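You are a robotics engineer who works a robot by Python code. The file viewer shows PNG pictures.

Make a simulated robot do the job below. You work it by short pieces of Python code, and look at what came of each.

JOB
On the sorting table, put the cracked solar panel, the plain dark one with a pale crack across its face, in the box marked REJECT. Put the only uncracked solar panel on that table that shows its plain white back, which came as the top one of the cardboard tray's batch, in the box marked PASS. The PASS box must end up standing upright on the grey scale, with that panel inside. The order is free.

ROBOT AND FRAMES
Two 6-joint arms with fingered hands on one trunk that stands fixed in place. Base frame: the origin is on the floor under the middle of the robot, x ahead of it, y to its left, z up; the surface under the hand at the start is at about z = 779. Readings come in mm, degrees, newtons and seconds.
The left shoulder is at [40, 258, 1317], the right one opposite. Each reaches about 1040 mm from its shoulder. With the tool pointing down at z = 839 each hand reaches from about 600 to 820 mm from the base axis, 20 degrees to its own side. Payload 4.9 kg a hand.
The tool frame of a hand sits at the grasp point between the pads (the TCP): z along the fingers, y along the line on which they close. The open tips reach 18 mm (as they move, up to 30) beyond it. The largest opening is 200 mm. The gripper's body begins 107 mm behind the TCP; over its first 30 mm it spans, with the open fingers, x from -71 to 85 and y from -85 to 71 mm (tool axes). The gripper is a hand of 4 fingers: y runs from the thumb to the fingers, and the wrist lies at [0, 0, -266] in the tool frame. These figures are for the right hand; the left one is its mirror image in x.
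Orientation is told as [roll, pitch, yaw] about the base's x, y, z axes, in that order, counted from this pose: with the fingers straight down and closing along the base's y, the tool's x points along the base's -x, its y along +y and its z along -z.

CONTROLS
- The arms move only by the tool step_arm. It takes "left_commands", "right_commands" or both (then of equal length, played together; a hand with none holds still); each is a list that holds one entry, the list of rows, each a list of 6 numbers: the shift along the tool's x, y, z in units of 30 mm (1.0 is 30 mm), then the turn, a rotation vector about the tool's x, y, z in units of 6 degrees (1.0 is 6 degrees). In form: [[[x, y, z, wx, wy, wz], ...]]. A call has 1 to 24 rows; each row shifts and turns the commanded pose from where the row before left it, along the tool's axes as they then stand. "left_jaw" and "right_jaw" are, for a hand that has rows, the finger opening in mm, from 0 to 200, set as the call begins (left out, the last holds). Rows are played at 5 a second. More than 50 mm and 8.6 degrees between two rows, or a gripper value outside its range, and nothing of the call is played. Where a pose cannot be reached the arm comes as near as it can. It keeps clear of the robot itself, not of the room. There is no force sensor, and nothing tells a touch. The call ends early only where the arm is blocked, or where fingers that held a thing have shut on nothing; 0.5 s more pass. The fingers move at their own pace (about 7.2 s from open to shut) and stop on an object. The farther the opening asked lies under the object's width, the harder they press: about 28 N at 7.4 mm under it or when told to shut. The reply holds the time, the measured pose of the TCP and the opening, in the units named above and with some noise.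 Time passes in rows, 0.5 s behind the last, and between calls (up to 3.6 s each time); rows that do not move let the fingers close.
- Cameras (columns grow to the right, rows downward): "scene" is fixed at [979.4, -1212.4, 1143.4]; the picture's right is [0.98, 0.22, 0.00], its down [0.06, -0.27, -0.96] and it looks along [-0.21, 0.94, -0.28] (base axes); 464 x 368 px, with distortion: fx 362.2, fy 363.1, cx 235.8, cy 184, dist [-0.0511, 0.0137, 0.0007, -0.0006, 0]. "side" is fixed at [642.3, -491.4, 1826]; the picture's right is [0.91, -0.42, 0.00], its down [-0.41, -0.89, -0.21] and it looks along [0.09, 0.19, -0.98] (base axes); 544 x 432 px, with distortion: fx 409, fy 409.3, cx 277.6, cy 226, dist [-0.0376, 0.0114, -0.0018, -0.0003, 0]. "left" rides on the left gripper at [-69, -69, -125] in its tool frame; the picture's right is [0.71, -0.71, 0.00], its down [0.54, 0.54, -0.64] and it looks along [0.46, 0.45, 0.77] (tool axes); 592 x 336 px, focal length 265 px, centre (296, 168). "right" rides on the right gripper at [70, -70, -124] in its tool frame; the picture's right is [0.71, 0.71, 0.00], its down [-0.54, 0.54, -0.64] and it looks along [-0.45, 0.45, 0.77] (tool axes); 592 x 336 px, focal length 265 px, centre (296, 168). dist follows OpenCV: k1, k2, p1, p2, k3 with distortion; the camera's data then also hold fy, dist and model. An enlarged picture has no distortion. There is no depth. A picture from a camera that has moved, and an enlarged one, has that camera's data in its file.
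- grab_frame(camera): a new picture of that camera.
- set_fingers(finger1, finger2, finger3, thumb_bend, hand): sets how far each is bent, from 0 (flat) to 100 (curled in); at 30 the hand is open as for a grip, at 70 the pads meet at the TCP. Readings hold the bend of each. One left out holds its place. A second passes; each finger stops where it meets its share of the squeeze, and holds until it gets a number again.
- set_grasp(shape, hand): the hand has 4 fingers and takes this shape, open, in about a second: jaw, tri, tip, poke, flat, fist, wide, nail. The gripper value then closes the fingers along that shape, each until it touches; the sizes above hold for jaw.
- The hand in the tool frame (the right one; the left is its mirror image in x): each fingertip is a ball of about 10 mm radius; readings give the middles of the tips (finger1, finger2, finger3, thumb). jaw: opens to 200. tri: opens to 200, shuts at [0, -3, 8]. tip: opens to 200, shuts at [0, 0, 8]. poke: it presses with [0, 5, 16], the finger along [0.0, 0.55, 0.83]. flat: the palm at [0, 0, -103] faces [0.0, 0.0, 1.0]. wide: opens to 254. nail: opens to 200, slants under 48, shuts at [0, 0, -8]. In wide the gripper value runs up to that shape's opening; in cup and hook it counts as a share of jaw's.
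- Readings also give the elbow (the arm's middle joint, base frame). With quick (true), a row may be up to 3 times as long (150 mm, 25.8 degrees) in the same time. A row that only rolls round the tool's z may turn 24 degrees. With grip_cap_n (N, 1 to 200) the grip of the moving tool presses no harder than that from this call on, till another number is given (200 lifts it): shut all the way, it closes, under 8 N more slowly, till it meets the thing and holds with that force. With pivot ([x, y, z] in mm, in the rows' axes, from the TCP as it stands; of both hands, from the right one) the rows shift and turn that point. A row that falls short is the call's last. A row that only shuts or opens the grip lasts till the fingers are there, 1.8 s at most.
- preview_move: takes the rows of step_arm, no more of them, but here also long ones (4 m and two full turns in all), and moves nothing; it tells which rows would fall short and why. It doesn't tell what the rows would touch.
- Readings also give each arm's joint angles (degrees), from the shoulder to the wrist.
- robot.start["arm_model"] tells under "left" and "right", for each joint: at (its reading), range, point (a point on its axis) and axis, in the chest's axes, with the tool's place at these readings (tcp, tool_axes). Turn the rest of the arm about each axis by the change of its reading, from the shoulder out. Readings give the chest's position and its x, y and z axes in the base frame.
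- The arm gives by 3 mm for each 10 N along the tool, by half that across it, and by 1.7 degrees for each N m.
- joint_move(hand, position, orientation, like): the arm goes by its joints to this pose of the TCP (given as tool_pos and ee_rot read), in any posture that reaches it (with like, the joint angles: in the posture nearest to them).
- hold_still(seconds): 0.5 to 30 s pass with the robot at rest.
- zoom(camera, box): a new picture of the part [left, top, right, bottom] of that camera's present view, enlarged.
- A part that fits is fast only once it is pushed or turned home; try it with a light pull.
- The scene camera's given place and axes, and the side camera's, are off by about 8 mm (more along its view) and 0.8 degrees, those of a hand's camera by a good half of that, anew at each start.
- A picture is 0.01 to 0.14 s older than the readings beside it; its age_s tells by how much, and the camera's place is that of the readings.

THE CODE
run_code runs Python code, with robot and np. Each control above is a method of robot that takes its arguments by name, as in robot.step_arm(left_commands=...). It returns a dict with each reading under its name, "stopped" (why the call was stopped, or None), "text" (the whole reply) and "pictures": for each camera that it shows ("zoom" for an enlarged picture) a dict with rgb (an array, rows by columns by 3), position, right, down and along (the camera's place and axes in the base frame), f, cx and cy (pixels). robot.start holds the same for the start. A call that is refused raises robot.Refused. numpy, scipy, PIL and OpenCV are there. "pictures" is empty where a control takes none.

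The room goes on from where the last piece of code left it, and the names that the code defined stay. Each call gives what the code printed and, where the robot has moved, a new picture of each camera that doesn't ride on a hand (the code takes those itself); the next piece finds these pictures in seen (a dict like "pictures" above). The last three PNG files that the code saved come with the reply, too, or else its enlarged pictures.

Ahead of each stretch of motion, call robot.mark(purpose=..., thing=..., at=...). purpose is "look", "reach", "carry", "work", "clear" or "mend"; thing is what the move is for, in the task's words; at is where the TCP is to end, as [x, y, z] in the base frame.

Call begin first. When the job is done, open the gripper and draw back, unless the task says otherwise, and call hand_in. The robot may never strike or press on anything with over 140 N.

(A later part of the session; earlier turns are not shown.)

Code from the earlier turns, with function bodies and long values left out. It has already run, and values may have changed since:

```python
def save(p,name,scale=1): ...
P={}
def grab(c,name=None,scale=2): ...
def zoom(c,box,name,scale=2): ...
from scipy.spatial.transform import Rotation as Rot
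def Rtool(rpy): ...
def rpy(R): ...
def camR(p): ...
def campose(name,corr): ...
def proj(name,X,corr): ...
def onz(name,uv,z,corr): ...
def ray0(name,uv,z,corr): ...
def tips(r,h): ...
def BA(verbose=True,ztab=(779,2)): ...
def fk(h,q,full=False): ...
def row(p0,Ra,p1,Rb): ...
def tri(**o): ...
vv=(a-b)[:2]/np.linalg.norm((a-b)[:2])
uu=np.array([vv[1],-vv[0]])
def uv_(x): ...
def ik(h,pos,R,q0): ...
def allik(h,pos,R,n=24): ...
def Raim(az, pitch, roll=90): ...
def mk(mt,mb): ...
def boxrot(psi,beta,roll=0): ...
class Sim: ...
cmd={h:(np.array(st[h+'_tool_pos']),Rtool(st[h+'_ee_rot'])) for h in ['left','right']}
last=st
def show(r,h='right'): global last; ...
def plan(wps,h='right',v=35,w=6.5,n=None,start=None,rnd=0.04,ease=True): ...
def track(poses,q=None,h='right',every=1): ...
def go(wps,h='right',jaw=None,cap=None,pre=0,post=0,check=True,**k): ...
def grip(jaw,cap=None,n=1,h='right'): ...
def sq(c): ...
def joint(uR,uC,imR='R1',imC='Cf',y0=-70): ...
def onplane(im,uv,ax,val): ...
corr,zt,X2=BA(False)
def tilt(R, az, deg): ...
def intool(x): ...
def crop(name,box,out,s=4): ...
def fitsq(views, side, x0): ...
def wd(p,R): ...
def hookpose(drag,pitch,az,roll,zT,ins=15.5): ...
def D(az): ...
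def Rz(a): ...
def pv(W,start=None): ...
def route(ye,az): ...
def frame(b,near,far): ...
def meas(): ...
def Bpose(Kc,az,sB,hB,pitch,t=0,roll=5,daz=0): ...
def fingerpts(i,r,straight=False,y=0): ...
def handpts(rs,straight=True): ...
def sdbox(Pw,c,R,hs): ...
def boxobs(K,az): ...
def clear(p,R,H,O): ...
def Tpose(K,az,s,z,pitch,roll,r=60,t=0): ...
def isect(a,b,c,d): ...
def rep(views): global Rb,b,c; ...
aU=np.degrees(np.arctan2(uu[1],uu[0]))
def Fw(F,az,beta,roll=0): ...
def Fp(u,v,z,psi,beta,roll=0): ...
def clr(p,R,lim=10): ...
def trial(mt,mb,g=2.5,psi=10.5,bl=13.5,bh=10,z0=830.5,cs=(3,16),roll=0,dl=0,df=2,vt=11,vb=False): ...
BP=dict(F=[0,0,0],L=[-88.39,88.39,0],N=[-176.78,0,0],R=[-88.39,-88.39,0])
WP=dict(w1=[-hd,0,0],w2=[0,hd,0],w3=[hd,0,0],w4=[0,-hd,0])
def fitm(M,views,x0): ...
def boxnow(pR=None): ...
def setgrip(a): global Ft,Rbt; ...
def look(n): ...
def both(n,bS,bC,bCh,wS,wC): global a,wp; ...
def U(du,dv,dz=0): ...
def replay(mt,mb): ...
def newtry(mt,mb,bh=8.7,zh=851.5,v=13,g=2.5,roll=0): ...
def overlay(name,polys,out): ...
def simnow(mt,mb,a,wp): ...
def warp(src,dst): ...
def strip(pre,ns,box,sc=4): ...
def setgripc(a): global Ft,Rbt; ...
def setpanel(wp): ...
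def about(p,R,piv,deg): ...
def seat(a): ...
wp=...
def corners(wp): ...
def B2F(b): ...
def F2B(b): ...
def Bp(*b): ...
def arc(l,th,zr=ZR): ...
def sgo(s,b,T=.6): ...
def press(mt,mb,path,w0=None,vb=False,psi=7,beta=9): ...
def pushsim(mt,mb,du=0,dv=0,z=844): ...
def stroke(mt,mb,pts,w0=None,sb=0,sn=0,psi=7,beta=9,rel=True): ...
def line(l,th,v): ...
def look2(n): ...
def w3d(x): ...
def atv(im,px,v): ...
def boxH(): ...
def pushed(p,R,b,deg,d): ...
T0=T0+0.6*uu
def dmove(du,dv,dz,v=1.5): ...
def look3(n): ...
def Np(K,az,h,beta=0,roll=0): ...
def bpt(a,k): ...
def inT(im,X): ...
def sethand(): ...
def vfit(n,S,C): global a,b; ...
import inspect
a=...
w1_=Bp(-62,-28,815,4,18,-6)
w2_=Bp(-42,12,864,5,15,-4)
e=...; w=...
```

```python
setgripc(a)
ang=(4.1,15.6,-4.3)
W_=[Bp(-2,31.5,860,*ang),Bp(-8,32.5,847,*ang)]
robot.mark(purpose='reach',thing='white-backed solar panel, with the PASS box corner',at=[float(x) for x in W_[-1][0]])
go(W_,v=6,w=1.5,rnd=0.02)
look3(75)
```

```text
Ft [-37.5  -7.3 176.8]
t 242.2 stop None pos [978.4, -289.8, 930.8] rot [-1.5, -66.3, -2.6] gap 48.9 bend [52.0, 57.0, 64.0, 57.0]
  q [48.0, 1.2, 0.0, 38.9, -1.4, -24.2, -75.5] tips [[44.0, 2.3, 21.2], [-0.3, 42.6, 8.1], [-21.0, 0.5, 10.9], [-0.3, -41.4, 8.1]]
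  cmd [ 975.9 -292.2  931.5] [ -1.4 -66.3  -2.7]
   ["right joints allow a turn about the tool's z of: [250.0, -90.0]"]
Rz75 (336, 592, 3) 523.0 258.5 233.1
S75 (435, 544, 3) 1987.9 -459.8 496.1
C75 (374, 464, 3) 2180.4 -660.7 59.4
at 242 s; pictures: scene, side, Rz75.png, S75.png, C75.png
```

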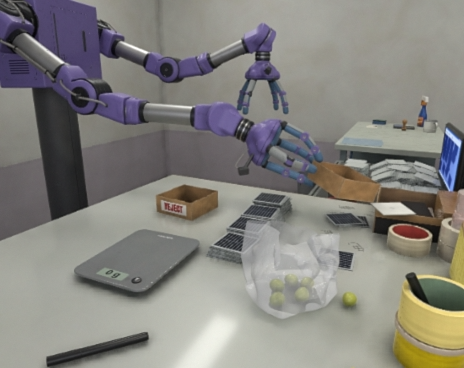

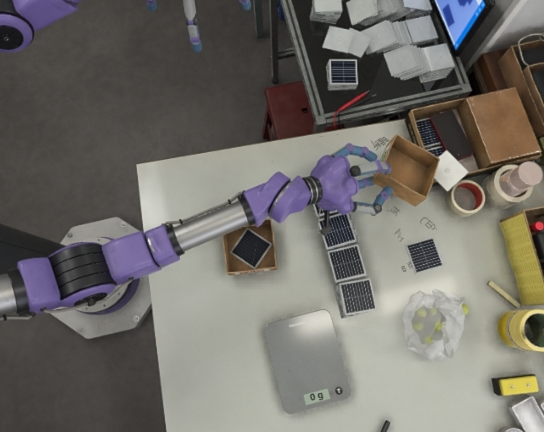

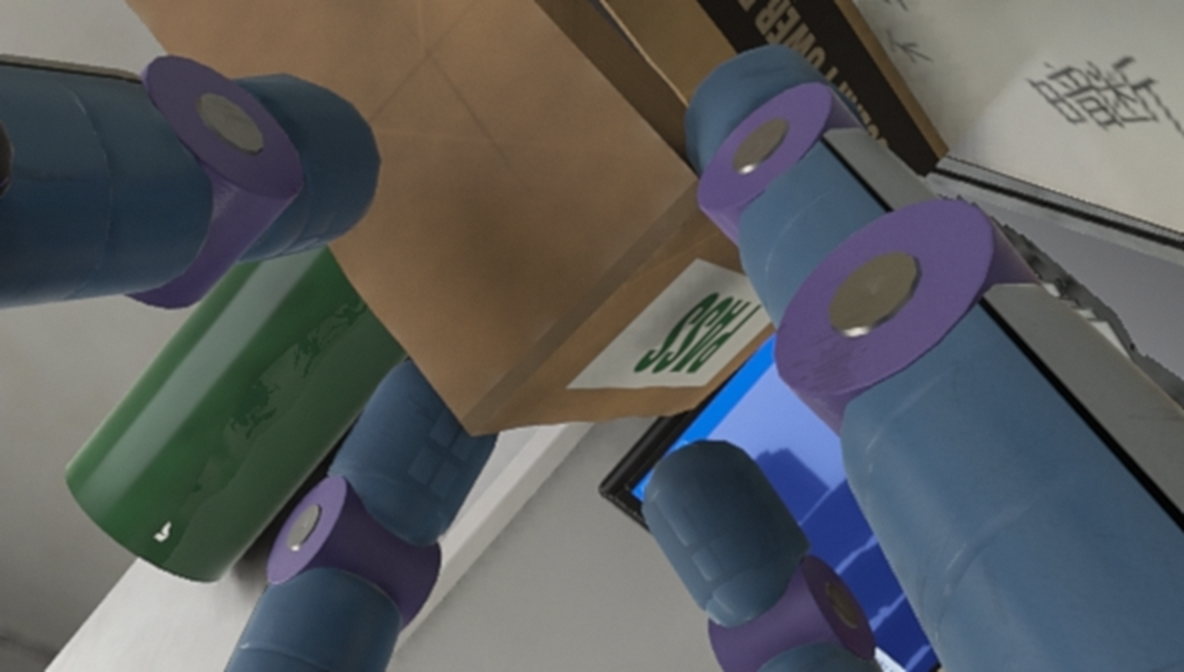

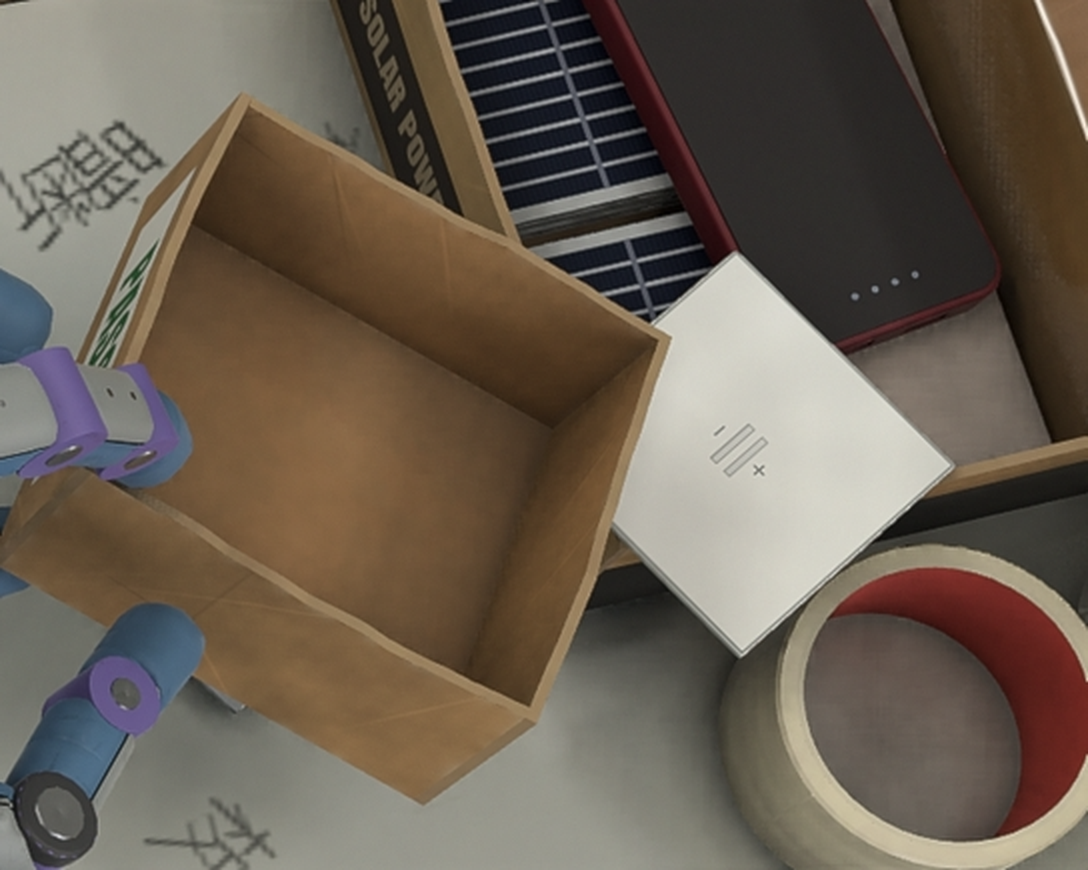

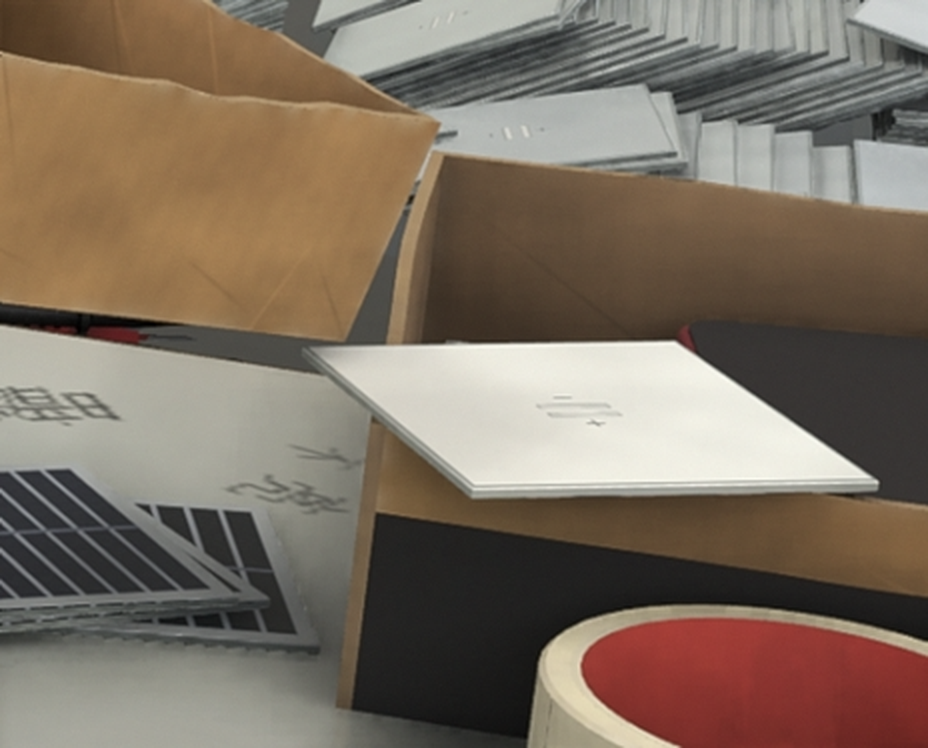

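```python
vfit(75,[(672,336),(244,91),(537,721),(423,805)],[(441,123),(345,341)])
print('kin',F2B(boxnow()),'cmd',F2B(boxnow(cmd['right'])))
```

```text
box [  5.4  37.4 893.3   4.1  15.9  -3.9] 1.3 vertex [ -8.   33.  845.3] [ -7.8  33.  845.5]
[array([ 13. ,   5.1, -58.3]), array([  3.7,  43. , -11.1]), array([11.6,  0.5,  7.4]), array([  8.4, -40.8, -14.5])] side gaps [np.float64(17.841012160954378), np.float64(12.862664152681717)]
kin [ -6.1  35.3 846.2   4.1  15.6  -4.4] cmd [ -8.   32.5 847.    4.1  15.6  -4.3]
at 242 s; pictures: none, as the robot has not moved
```

```python
robot.mark(purpose='work',thing='white-backed solar panel, tipped and drawn off the tray rim with the PASS box corner',at=[float(x) for x in cmd['right'][0]+U(-2.3,-0.3,-5.8)])
dmove(-2.3,-0.3,-5.8,v=1.3)
look3(76)
```

```text
t 243.5 stop None pos [974.5, -291.7, 925.5] rot [-1.5, -66.3, -2.6] gap 49.0 bend [52.0, 57.0, 64.0, 57.0]
  q [47.5, 1.2, 0.0, 39.1, -1.5, -23.8, -75.5] tips [[44.0, 2.3, 21.2], [-0.3, 42.6, 8.1], [-21.0, 0.5, 10.9], [-0.3, -41.4, 8.1]]
  cmd [ 973.5 -292.   925.7] [ -1.4 -66.3  -2.7]
   ["right joints allow a turn about the tool's z of: [250.0, -90.0]"]
kin [ -9.5  32.6 840.9   4.1  15.6  -4.4] cmd [-10.3  32.2 841.2   4.1  15.6  -4.3]
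Rz76 (336, 592, 3) 523.0 258.5 233.1
S76 (435, 544, 3) 1987.9 -459.8 496.1
C76 (374, 464, 3) 2180.4 -660.7 59.4
at 244 s; pictures: scene, side, Rz76.png, S76.png, C76.png
```

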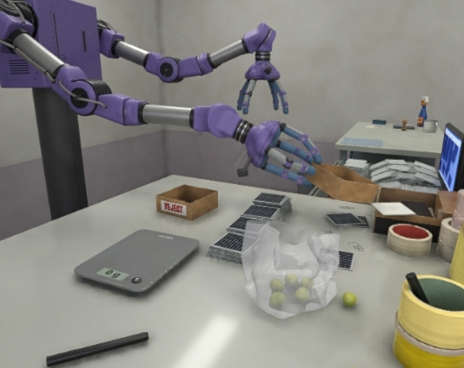

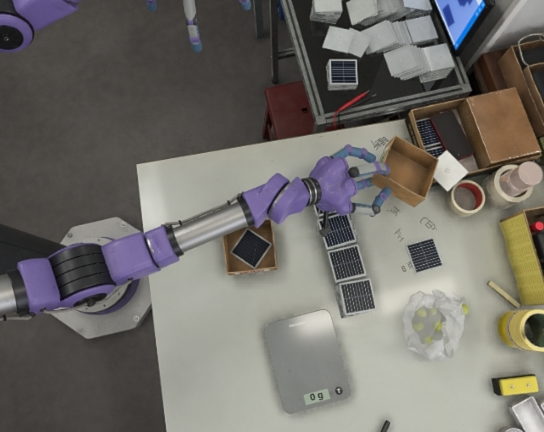

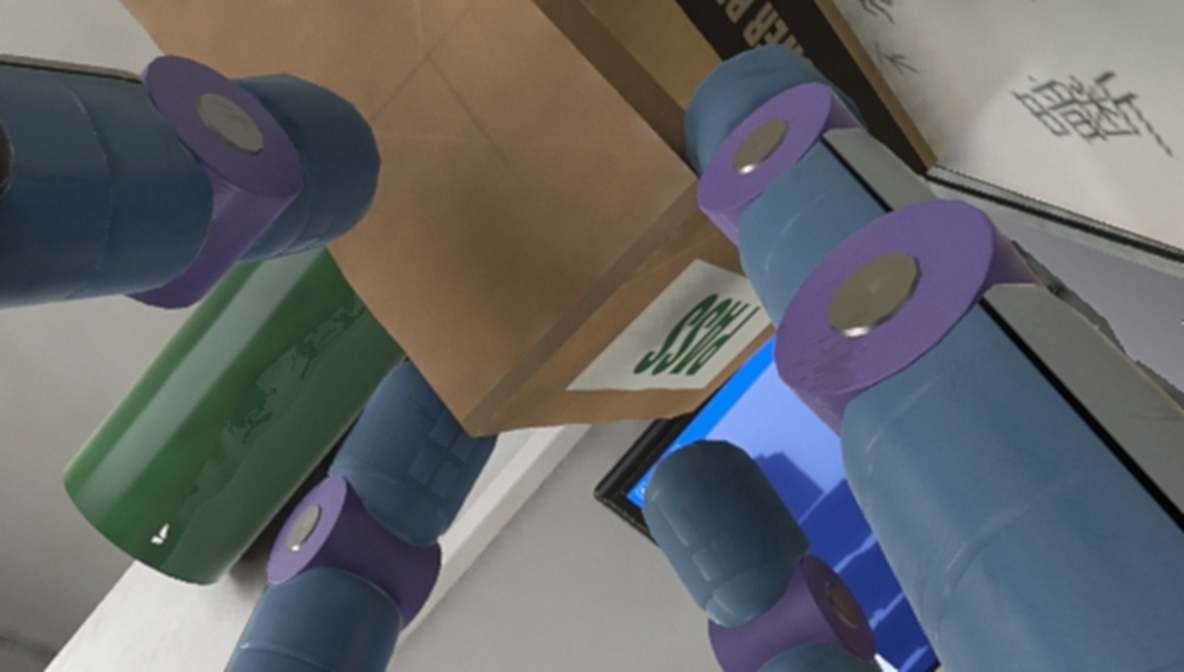

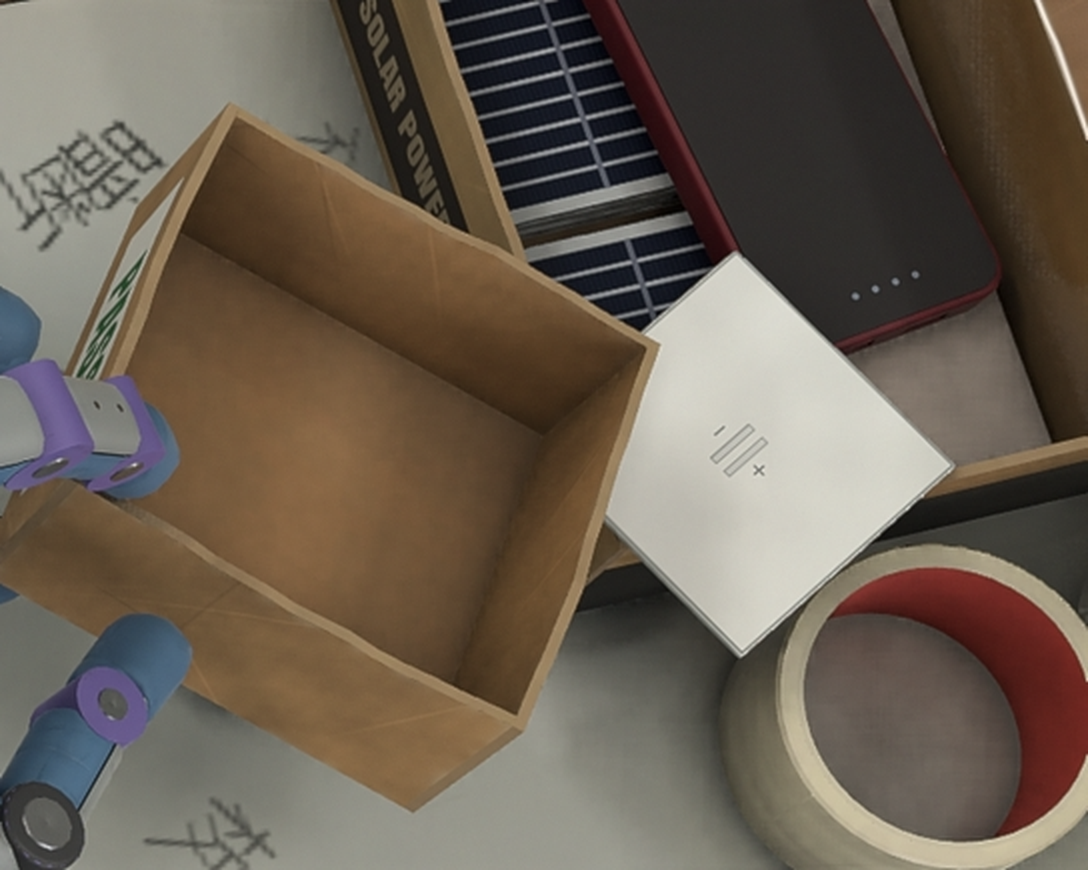

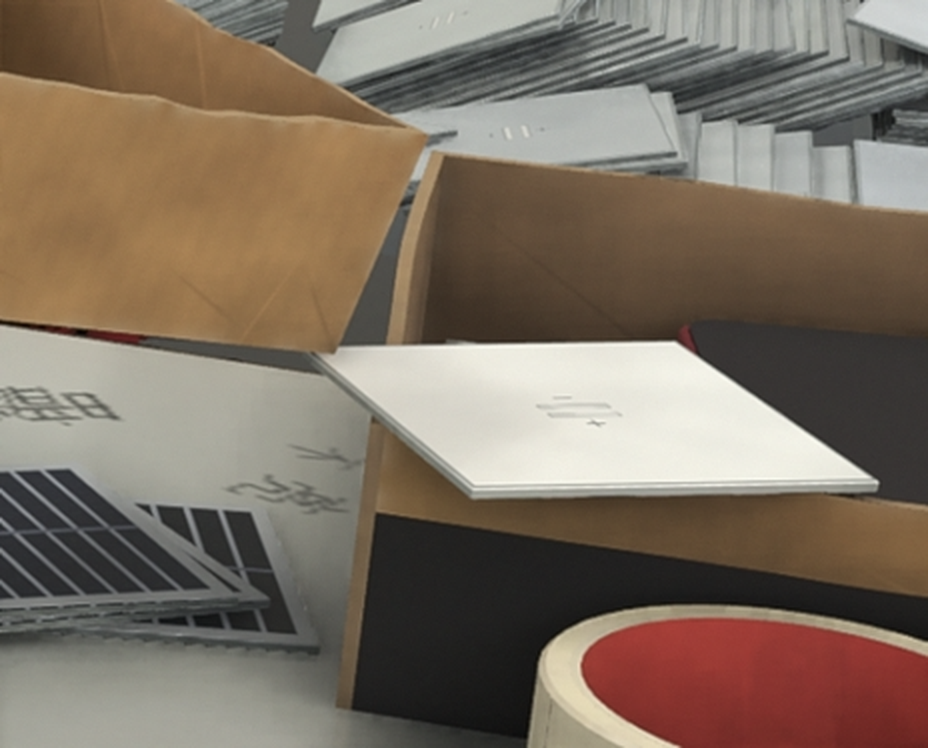

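```python
vfit(76,[(660,345),(230,101),(524,730),(413,812)],[(430,135),(335,353)])
print(atv('C76',(335,353),32),atv('C76',(335,353),33))
import cv2
def flow(n1,n2,box,scale=2):
    A=cv2.cvtColor(np.asarray(P[n1]['rgb']).astype(np.uint8),cv2.COLOR_RGB2GRAY).astype(np.float32);B=cv2.cvtColor(np.asarray(P[n2]['rgb']).astype(np.uint8),cv2.COLOR_RGB2GRAY).astype(np.float32)
    x0,y0,x1,y1=[int(v/scale) for v in box]
    M=np.array([[1,0,x0],[0,1,y0]],np.float32)
    cc,M=cv2.findTransformECC(A[y0:y1,x0:x1],B,M,cv2.MOTION_TRANSLATION,(3,100,1e-5),None,3)
    return np.round((M[:,2]-[x0,y0])*scale,2),round(cc,3)
np.set_printoptions(precision=2)
for n in ['Rz73','Rz74','Rz76']:
    print(n,flow('Rz75',n,(630,290,730,380)),flow('Rz75',n,(440,400,500,450)),flow('Rz75',n,(380,20,500,140)))
np.set_printoptions(precision=1)
```

```text
box [  3.3  37.  890.6   4.2  15.4  -3.9] 1.5 vertex [ -9.6  32.6 842.5] [ -9.5  32.6 842.7]
[array([ 11.6,   3.5, -59.7]), array([  2.8,  41.4, -12.3]), array([10.9, -1.2,  6. ]), array([  7.4, -42.4, -15.8])] side gaps [np.float64(17.250431461410454), np.float64(14.738442366561614)]
[ -9.4  32.  842.9] [ -9.5  33.  842.6]
Rz73 (array([0.02, 3.46]), 0.978) (array([-0.04,  1.2 ]), 0.991) (array([-0.63,  1.77]), 0.93)
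Rz74 (array([0.08, 0.32]), 0.996) (array([-0.32, -0.19]), 0.997) (array([0.18, 0.04]), 0.99)
Rz76 (array([-0.87,  1.7 ]), 0.995) (array([-0.4 ,  0.88]), 0.996) (array([-0.76,  1.49]), 0.991)
at 244 s; pictures: none, as the robot has not moved
```

```python
dmove(-0.8,0,-3,v=1.0)
look3(77)
def fl(n,ref='Rz75'): print('flow',flow(ref,'Rz%d'%n,(630,290,730,380)),flow(ref,'Rz%d'%n,(440,400,500,450)))
fl(77)
```

```text
t 244.7 stop None pos [973.2, -290.5, 921.9] rot [-1.5, -66.3, -2.6] gap 48.8 bend [52.0, 57.0, 65.0, 57.0]
  q [47.2, 1.2, 0.0, 39.1, -1.9, -23.4, -75.3] tips [[43.0, 2.9, 20.7], [-0.3, 42.6, 8.1], [-19.9, 0.1, 10.0], [-0.3, -41.4, 8.1]]
  cmd [ 972.8 -291.9  922.7] [ -1.4 -66.3  -2.7]
   ["right joints allow a turn about the tool's z of: [250.0, -90.0]"]
kin [-11.   33.5 837.3   4.1  15.6  -4.4] cmd [-11.1  32.2 838.2   4.1  15.6  -4.3]
Rz77 (336, 592, 3) 523.0 258.5 233.1
S77 (435, 544, 3) 1987.9 -459.8 496.1
C77 (374, 464, 3) 2180.4 -660.7 59.4
flow (array([-4.8,  6.1]), 0.985) (array([-1.5,  2. ]), 0.987)
at 245 s; pictures: scene, side, Rz77.png, S77.png, C77.png
```

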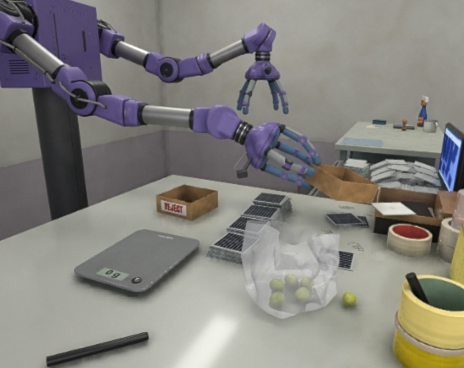

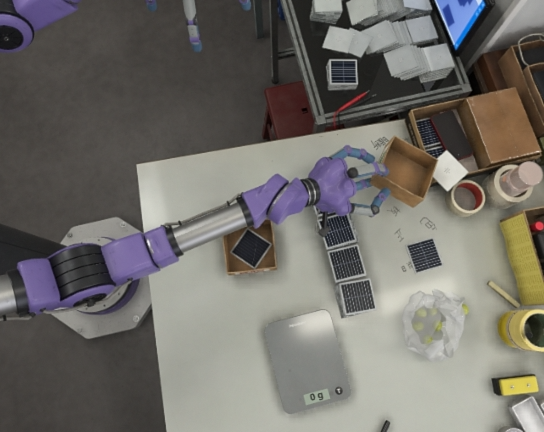

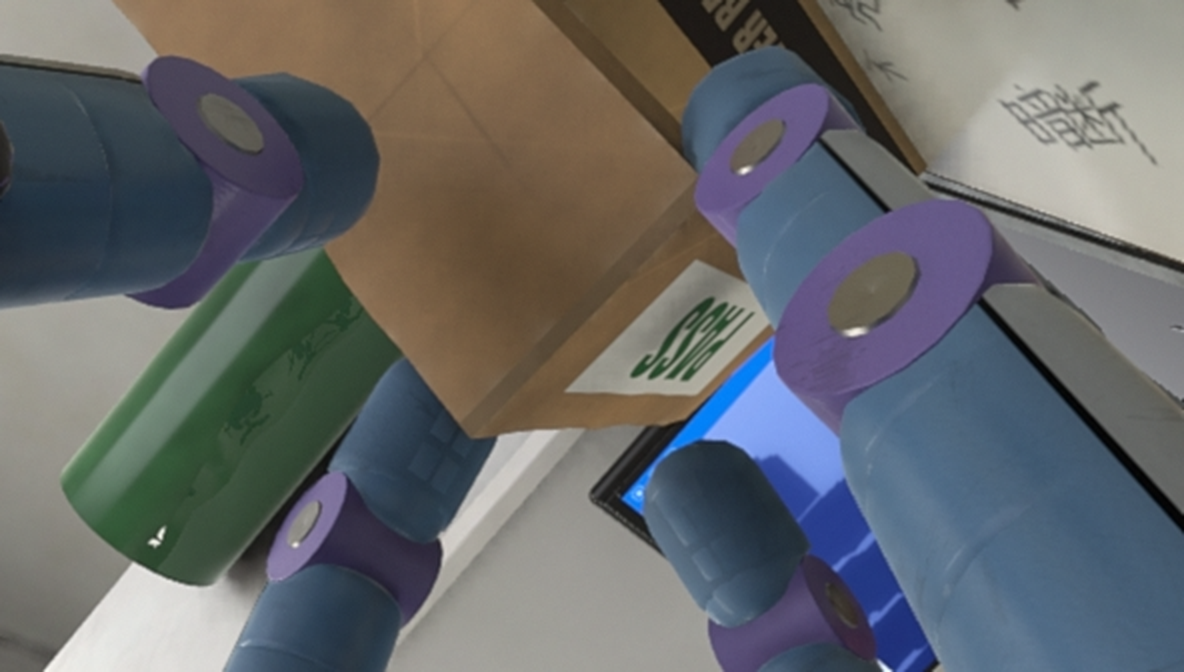

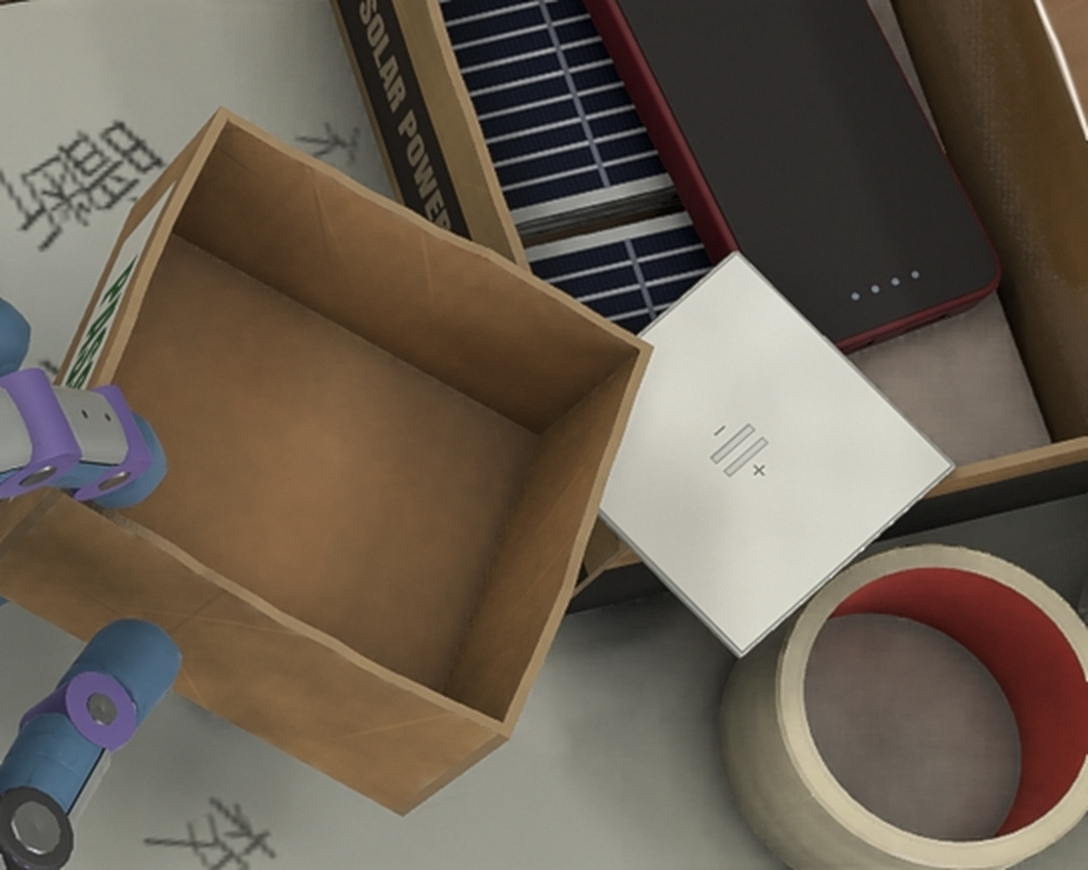

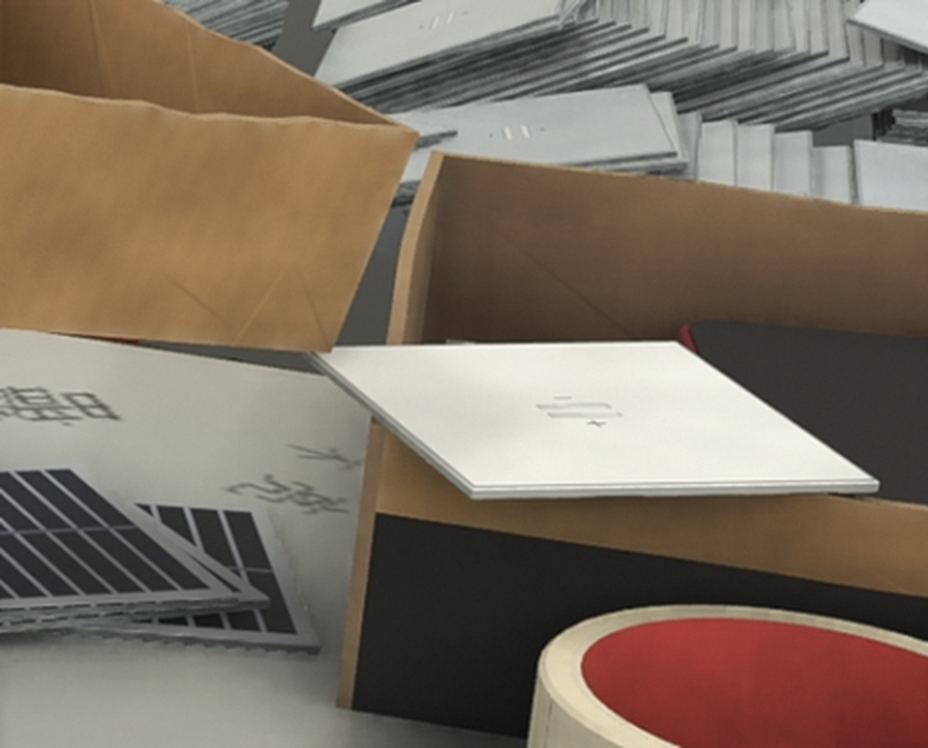

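```python
vfit(77,[(654,347),(222,106),(509,737),(403,816)],[(419,133),(331,352)])
zoom('scene',[285,140,345,200],'G77');zoom('side',[355,145,415,200],'GS77');zoom('right',[230,20,400,150],'GR77')
```

```text
box [  1.4  36.5 890.9   4.1  13.9  -3.5] 1.3 vertex [-10.4  32.7 842.5] [-10.2  32.7 842.8]
[array([ 11.3,   4.6, -58.2]), array([  3.9,  42.3, -12. ]), array([11.5, -0.5,  5.5]), array([  8.7, -41.5, -15. ])] side gaps [np.float64(17.12730943052993), np.float64(13.209849300260036)]
G77 (374, 464, 3) 2248.7 -262.1 274.2
GS77 (435, 544, 3) 3224.7 -578.0 640.3
GR77 (336, 592, 3) 685.0 246.9 382.5
at 245 s; pictures: G77.png, GS77.png, GR77.png
```

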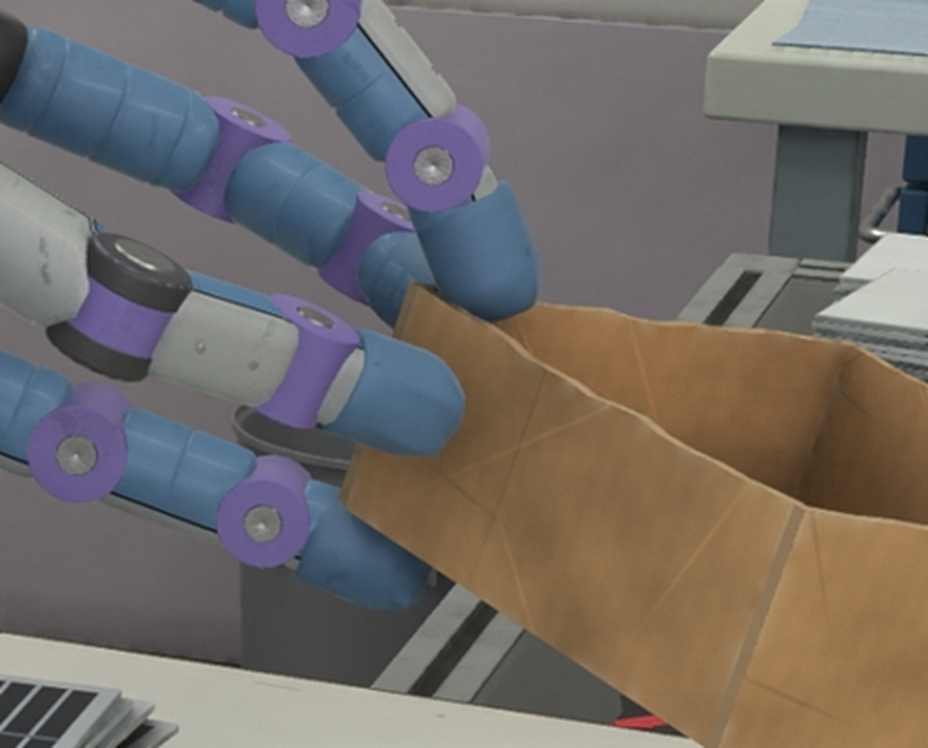

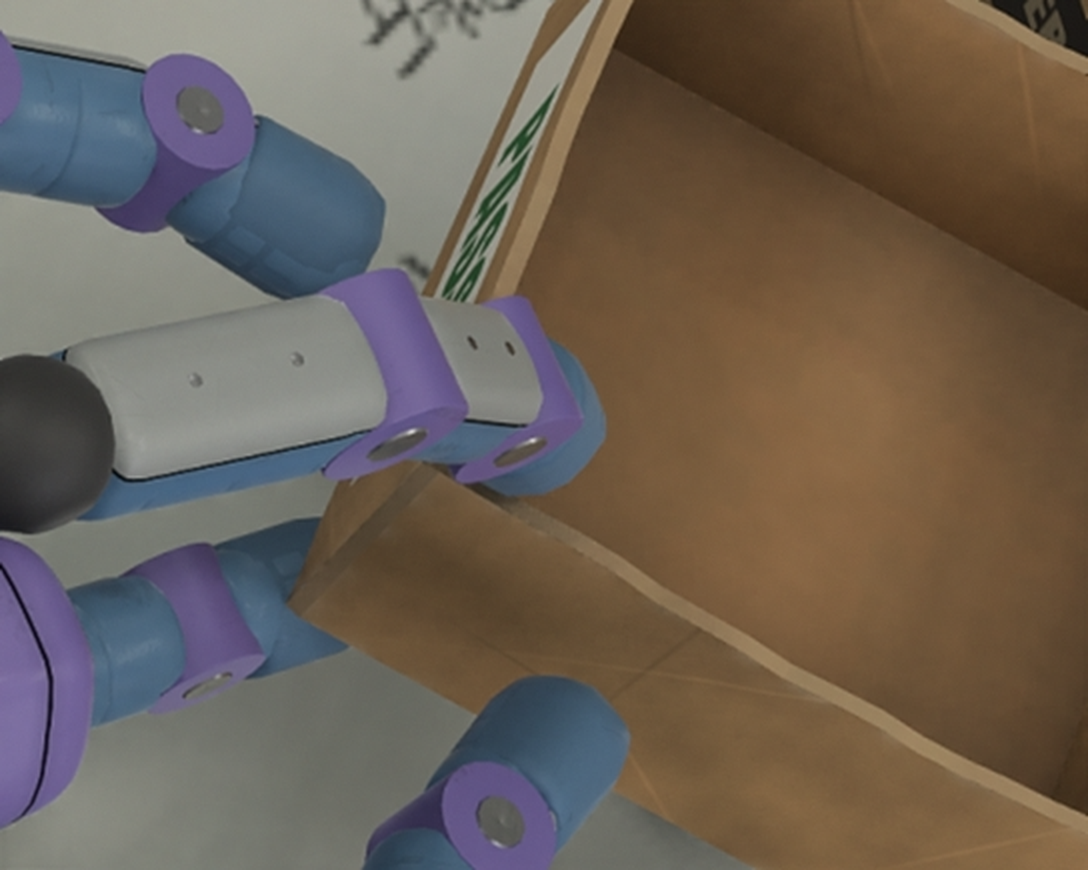

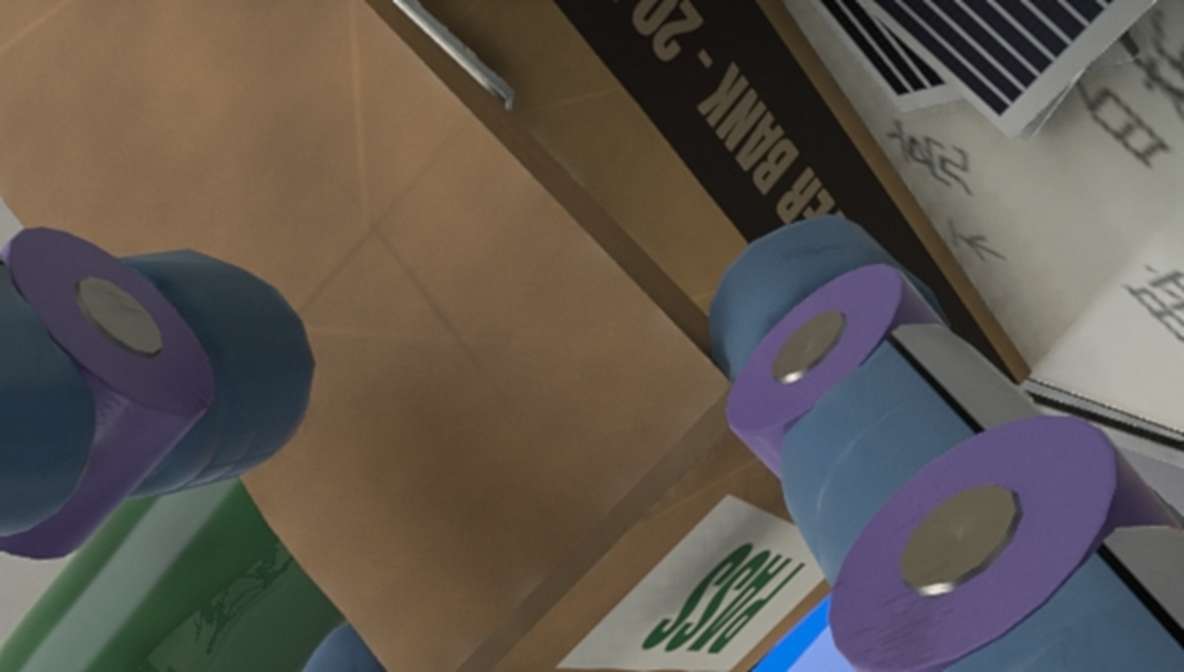

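```python
r=robot.hold_still(seconds=0.5);show(r)
look3(78);fl(78)
np.set_printoptions(precision=2)
for n in ['Rz76','Rz77','Rz78']:
    print(n,'f3',flow('Rz75',n,(275,490,350,570)),'f1',flow('Rz75',n,(715,100,810,190)),'f1mid',flow('Rz75',n,(810,230,940,350)),'th',flow('Rz75',n,(180,80,290,170)))
np.set_printoptions(precision=1)
```

```text
t 245.3 stop None pos [973.1, -290.4, 921.6] rot [-1.5, -66.3, -2.6] gap 48.9 bend [52.0, 57.0, 65.0, 57.0]
  q [47.2, 1.2, 0.0, 39.1, -1.9, -23.4, -75.4] tips [[43.0, 2.9, 20.7], [-0.3, 42.6, 8.1], [-19.5, -0.7, 11.0], [-0.3, -41.4, 8.1]]
  cmd [ 972.8 -291.9  922.7] [ -1.4 -66.3  -2.7]
Rz78 (336, 592, 3) 523.0 258.5 233.1
S78 (435, 544, 3) 1987.9 -459.8 496.1
C78 (374, 464, 3) 2180.4 -660.7 59.4
flow (array([-5. ,  7.2]), 0.982) (array([-2.5,  2.8]), 0.982)
Rz76 f3 (array([ 0.14, -0.18]), 0.999) f1 (array([-0.27,  0.11]), 0.992) f1mid (array([-0.15,  0.04]), 0.997) th (array([0.02, 0.01]), 0.997)
Rz77 f3 (array([ 0.23, -3.14]), 0.998) f1 (array([-2.78,  1.33]), 0.98) f1mid (array([-1.29,  0.22]), 0.994) th (array([0.25, 0.2 ]), 0.994)
Rz78 f3 (array([ 0.36, -4.76]), 0.995) f1 (array([-2.8 ,  1.27]), 0.979) f1mid (array([-1.18,  0.14]), 0.995) th (array([0.74, 0.65]), 0.993)
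at 245 s; pictures: scene, side, Rz78.png, S78.png, C78.png
```

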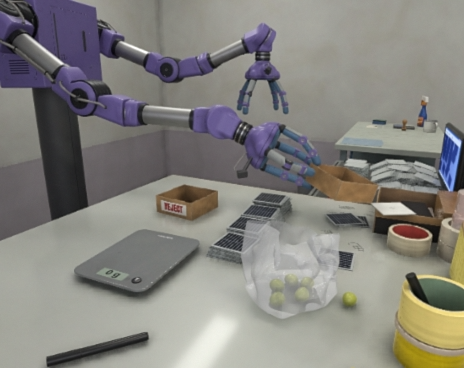

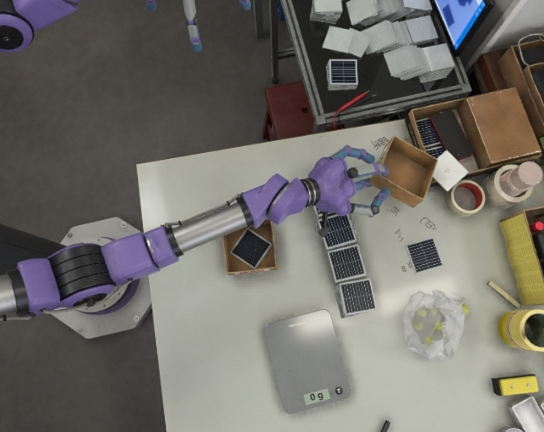

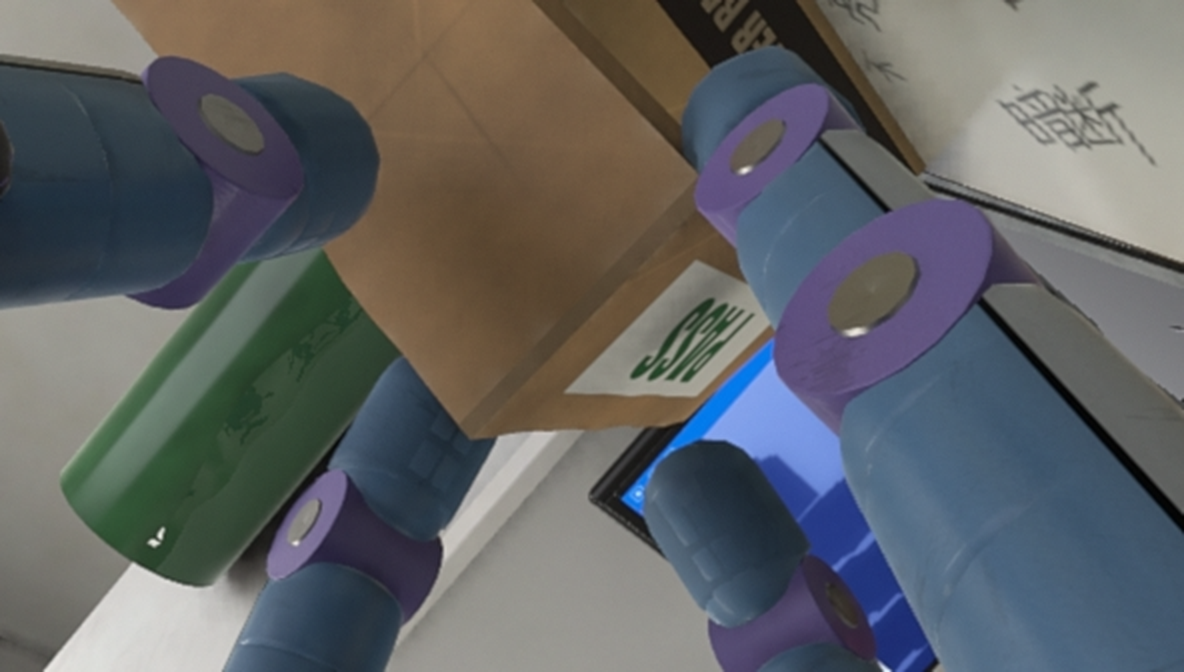

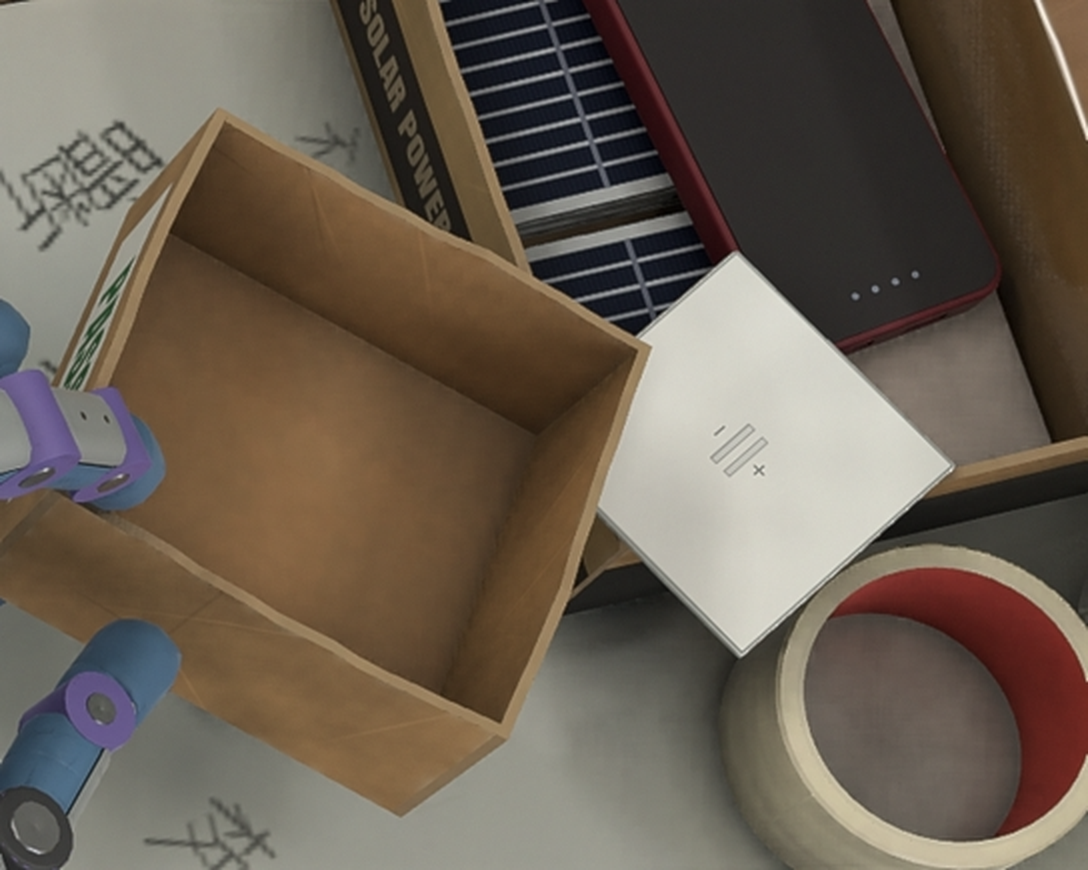

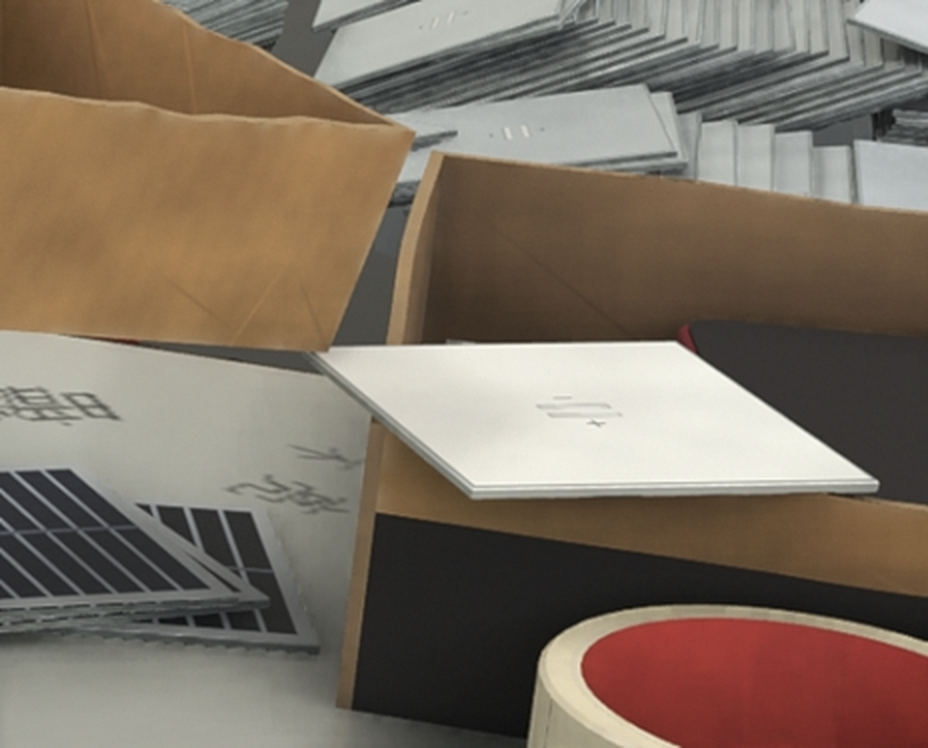

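```python
from PIL import Image,ImageDraw
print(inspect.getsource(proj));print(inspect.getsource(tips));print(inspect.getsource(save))
zoom('scene',[296,146,336,192],'G78')
a,e=fitm(BP,{'S78':dict(F=(652,347),L=(220,108),R=(507,738),Rb=(402,817)),'C78':dict(F=(416,132),Fb=(328,351)),'G77':dict(N=(411,284),Nb=(342,503),R=(797,505),L=(850,342)),'GS77':dict(N=(425,460),Nb=(290,607))},a);print(a,e);seat(a)
def boxpts(a): return {k:np.array([*(T0+a[0]*uu+a[1]*vv),a[2]])+Rot.from_euler('ZYX',[a[3]+aU,a[4],a[5]],degrees=True).apply(x) for k,x in BP.items()}
def ovl(n,a):
    im=Image.open(n+'.png').convert('RGB');d=ImageDraw.Draw(im);B_=boxpts(a);cr=corr
    for k1,k2 in [('N','L'),('N','R'),('N','Nb'),('Nb','Rb'),('Nb','Lb')]:
        d.line([*proj(n,B_[k1],cr),*proj(n,B_[k2],cr)],fill='yellow')
    for t in tips(last,'right'):
        c=proj(n,t,cr);r_=np.linalg.norm(proj(n,t+10*np.array(P[n]['right']),cr)-c);d.ellipse([c[0]-r_,c[1]-r_,c[0]+r_,c[1]+r_],outline='red')
    im.save(n+'o.png')
ovl('G78',a);ovl('GS77',a)
```

```text
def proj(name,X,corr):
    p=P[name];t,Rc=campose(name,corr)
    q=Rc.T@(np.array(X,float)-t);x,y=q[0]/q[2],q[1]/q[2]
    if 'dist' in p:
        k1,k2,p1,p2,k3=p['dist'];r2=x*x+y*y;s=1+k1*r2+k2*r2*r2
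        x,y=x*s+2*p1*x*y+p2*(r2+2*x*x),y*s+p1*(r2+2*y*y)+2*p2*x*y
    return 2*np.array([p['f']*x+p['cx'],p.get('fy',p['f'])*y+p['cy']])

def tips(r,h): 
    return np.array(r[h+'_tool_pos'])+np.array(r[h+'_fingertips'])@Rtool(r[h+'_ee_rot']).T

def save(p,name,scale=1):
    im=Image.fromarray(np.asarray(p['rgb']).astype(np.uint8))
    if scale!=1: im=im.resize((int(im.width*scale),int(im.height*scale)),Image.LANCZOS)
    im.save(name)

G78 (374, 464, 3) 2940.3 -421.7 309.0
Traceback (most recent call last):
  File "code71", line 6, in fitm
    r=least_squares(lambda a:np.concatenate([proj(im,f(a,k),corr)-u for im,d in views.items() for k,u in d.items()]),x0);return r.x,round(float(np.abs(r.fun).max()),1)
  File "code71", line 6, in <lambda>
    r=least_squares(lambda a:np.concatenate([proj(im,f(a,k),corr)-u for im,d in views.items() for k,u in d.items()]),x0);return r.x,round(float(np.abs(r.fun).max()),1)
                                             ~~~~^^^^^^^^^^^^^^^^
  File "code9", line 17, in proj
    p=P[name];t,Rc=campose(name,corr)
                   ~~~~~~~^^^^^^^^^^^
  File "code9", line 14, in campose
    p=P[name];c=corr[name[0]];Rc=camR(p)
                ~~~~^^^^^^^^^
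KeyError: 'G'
at 245 s; pictures: G78.png
```

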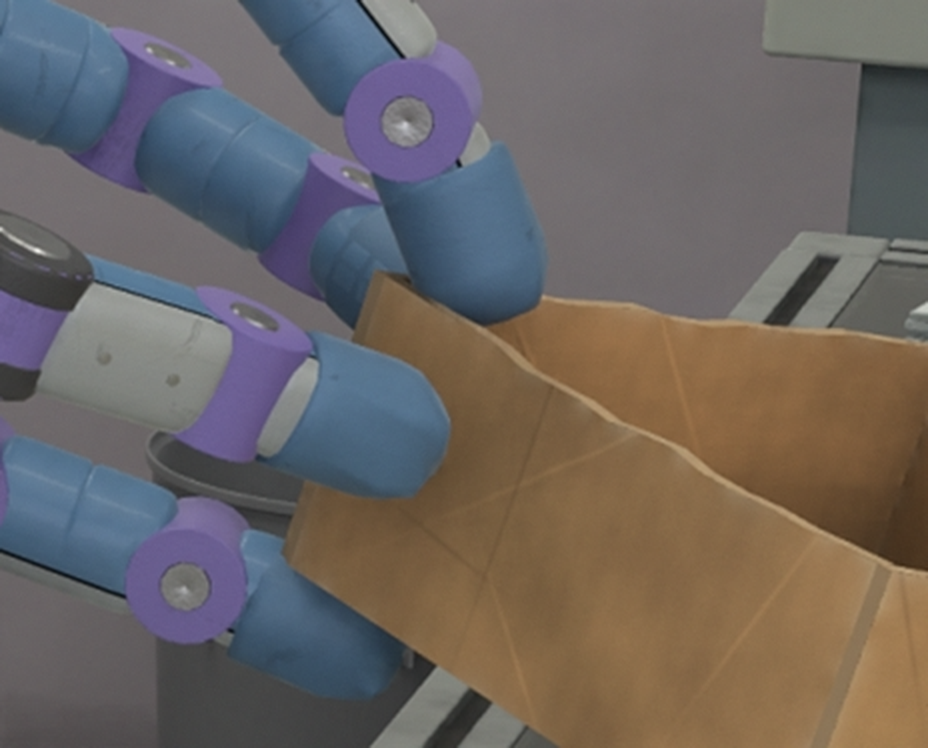

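```python
import shutil
P['Cg78']=P['G78'];shutil.copy('G78.png','Cg78.png');P['Sg77']=P['GS77'];shutil.copy('GS77.png','Sg77.png')
print(corr)
a,e=fitm(BP,{'S78':dict(F=(652,347),L=(220,108),R=(507,738),Rb=(402,817)),'C78':dict(F=(416,132),Fb=(328,351)),'Cg78':dict(N=(374,270),Nb=(281,556),R=(886,563)),'Sg77':dict(N=(425,460),Nb=(290,607))},a);print(a,e);seat(a)
def boxpts(a): return {k:np.array([*(T0+a[0]*uu+a[1]*vv),a[2]])+Rot.from_euler('ZYX',[a[3]+aU,a[4],a[5]],degrees=True).apply(x) for k,x in BP.items()}
def ovl(n,a):
    im=Image.open(n+'.png').convert('RGB');d=ImageDraw.Draw(im);B_=boxpts(a);cr=corr
    for k1,k2 in [('N','L'),('N','R'),('N','Nb'),('Nb','Rb'),('Nb','Lb')]:
        d.line([*proj(n,B_[k1],cr),*proj(n,B_[k2],cr)],fill='yellow')
    for t in tips(last,'right'):
        c=proj(n,t,cr);r_=np.linalg.norm(proj(n,t+10*np.array(P[n]['right']),cr)-c);d.ellipse([c[0]-r_,c[1]-r_,c[0]+r_,c[1]+r_],outline='red')
    im.save(n+'o.png')
ovl('Cg78',a);ovl('Sg77',a);ovl('Rz78',a)
```

```text
{'S': array([-5.3, -3.8, -7.3,  0.4, -0.5, -0. ]), 'C': array([  8.1,  -2.4, -12. ,  -0.5,   0. ,  -0.1]), 'R': array([-1.7,  8. ,  4.7, -0.3, -0.3,  0.2]), 'L': array([-1.2,  0.5,  2.1, -0. , -0.1,  0. ])}
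[  1.1  35.9 891.3   4.1  14.   -3.4] 9.0
[array([ 11.7,   5.2, -58.8]), array([  4.3,  43. , -12.6]), array([12.9, -0.5,  4.3]), array([  9.1, -40.8, -15.5])] side gaps [np.float64(17.328034211969857), np.float64(12.427611611306737)]
at 245 s; pictures: Cg78o.png, Sg77o.png, Rz78o.png
```

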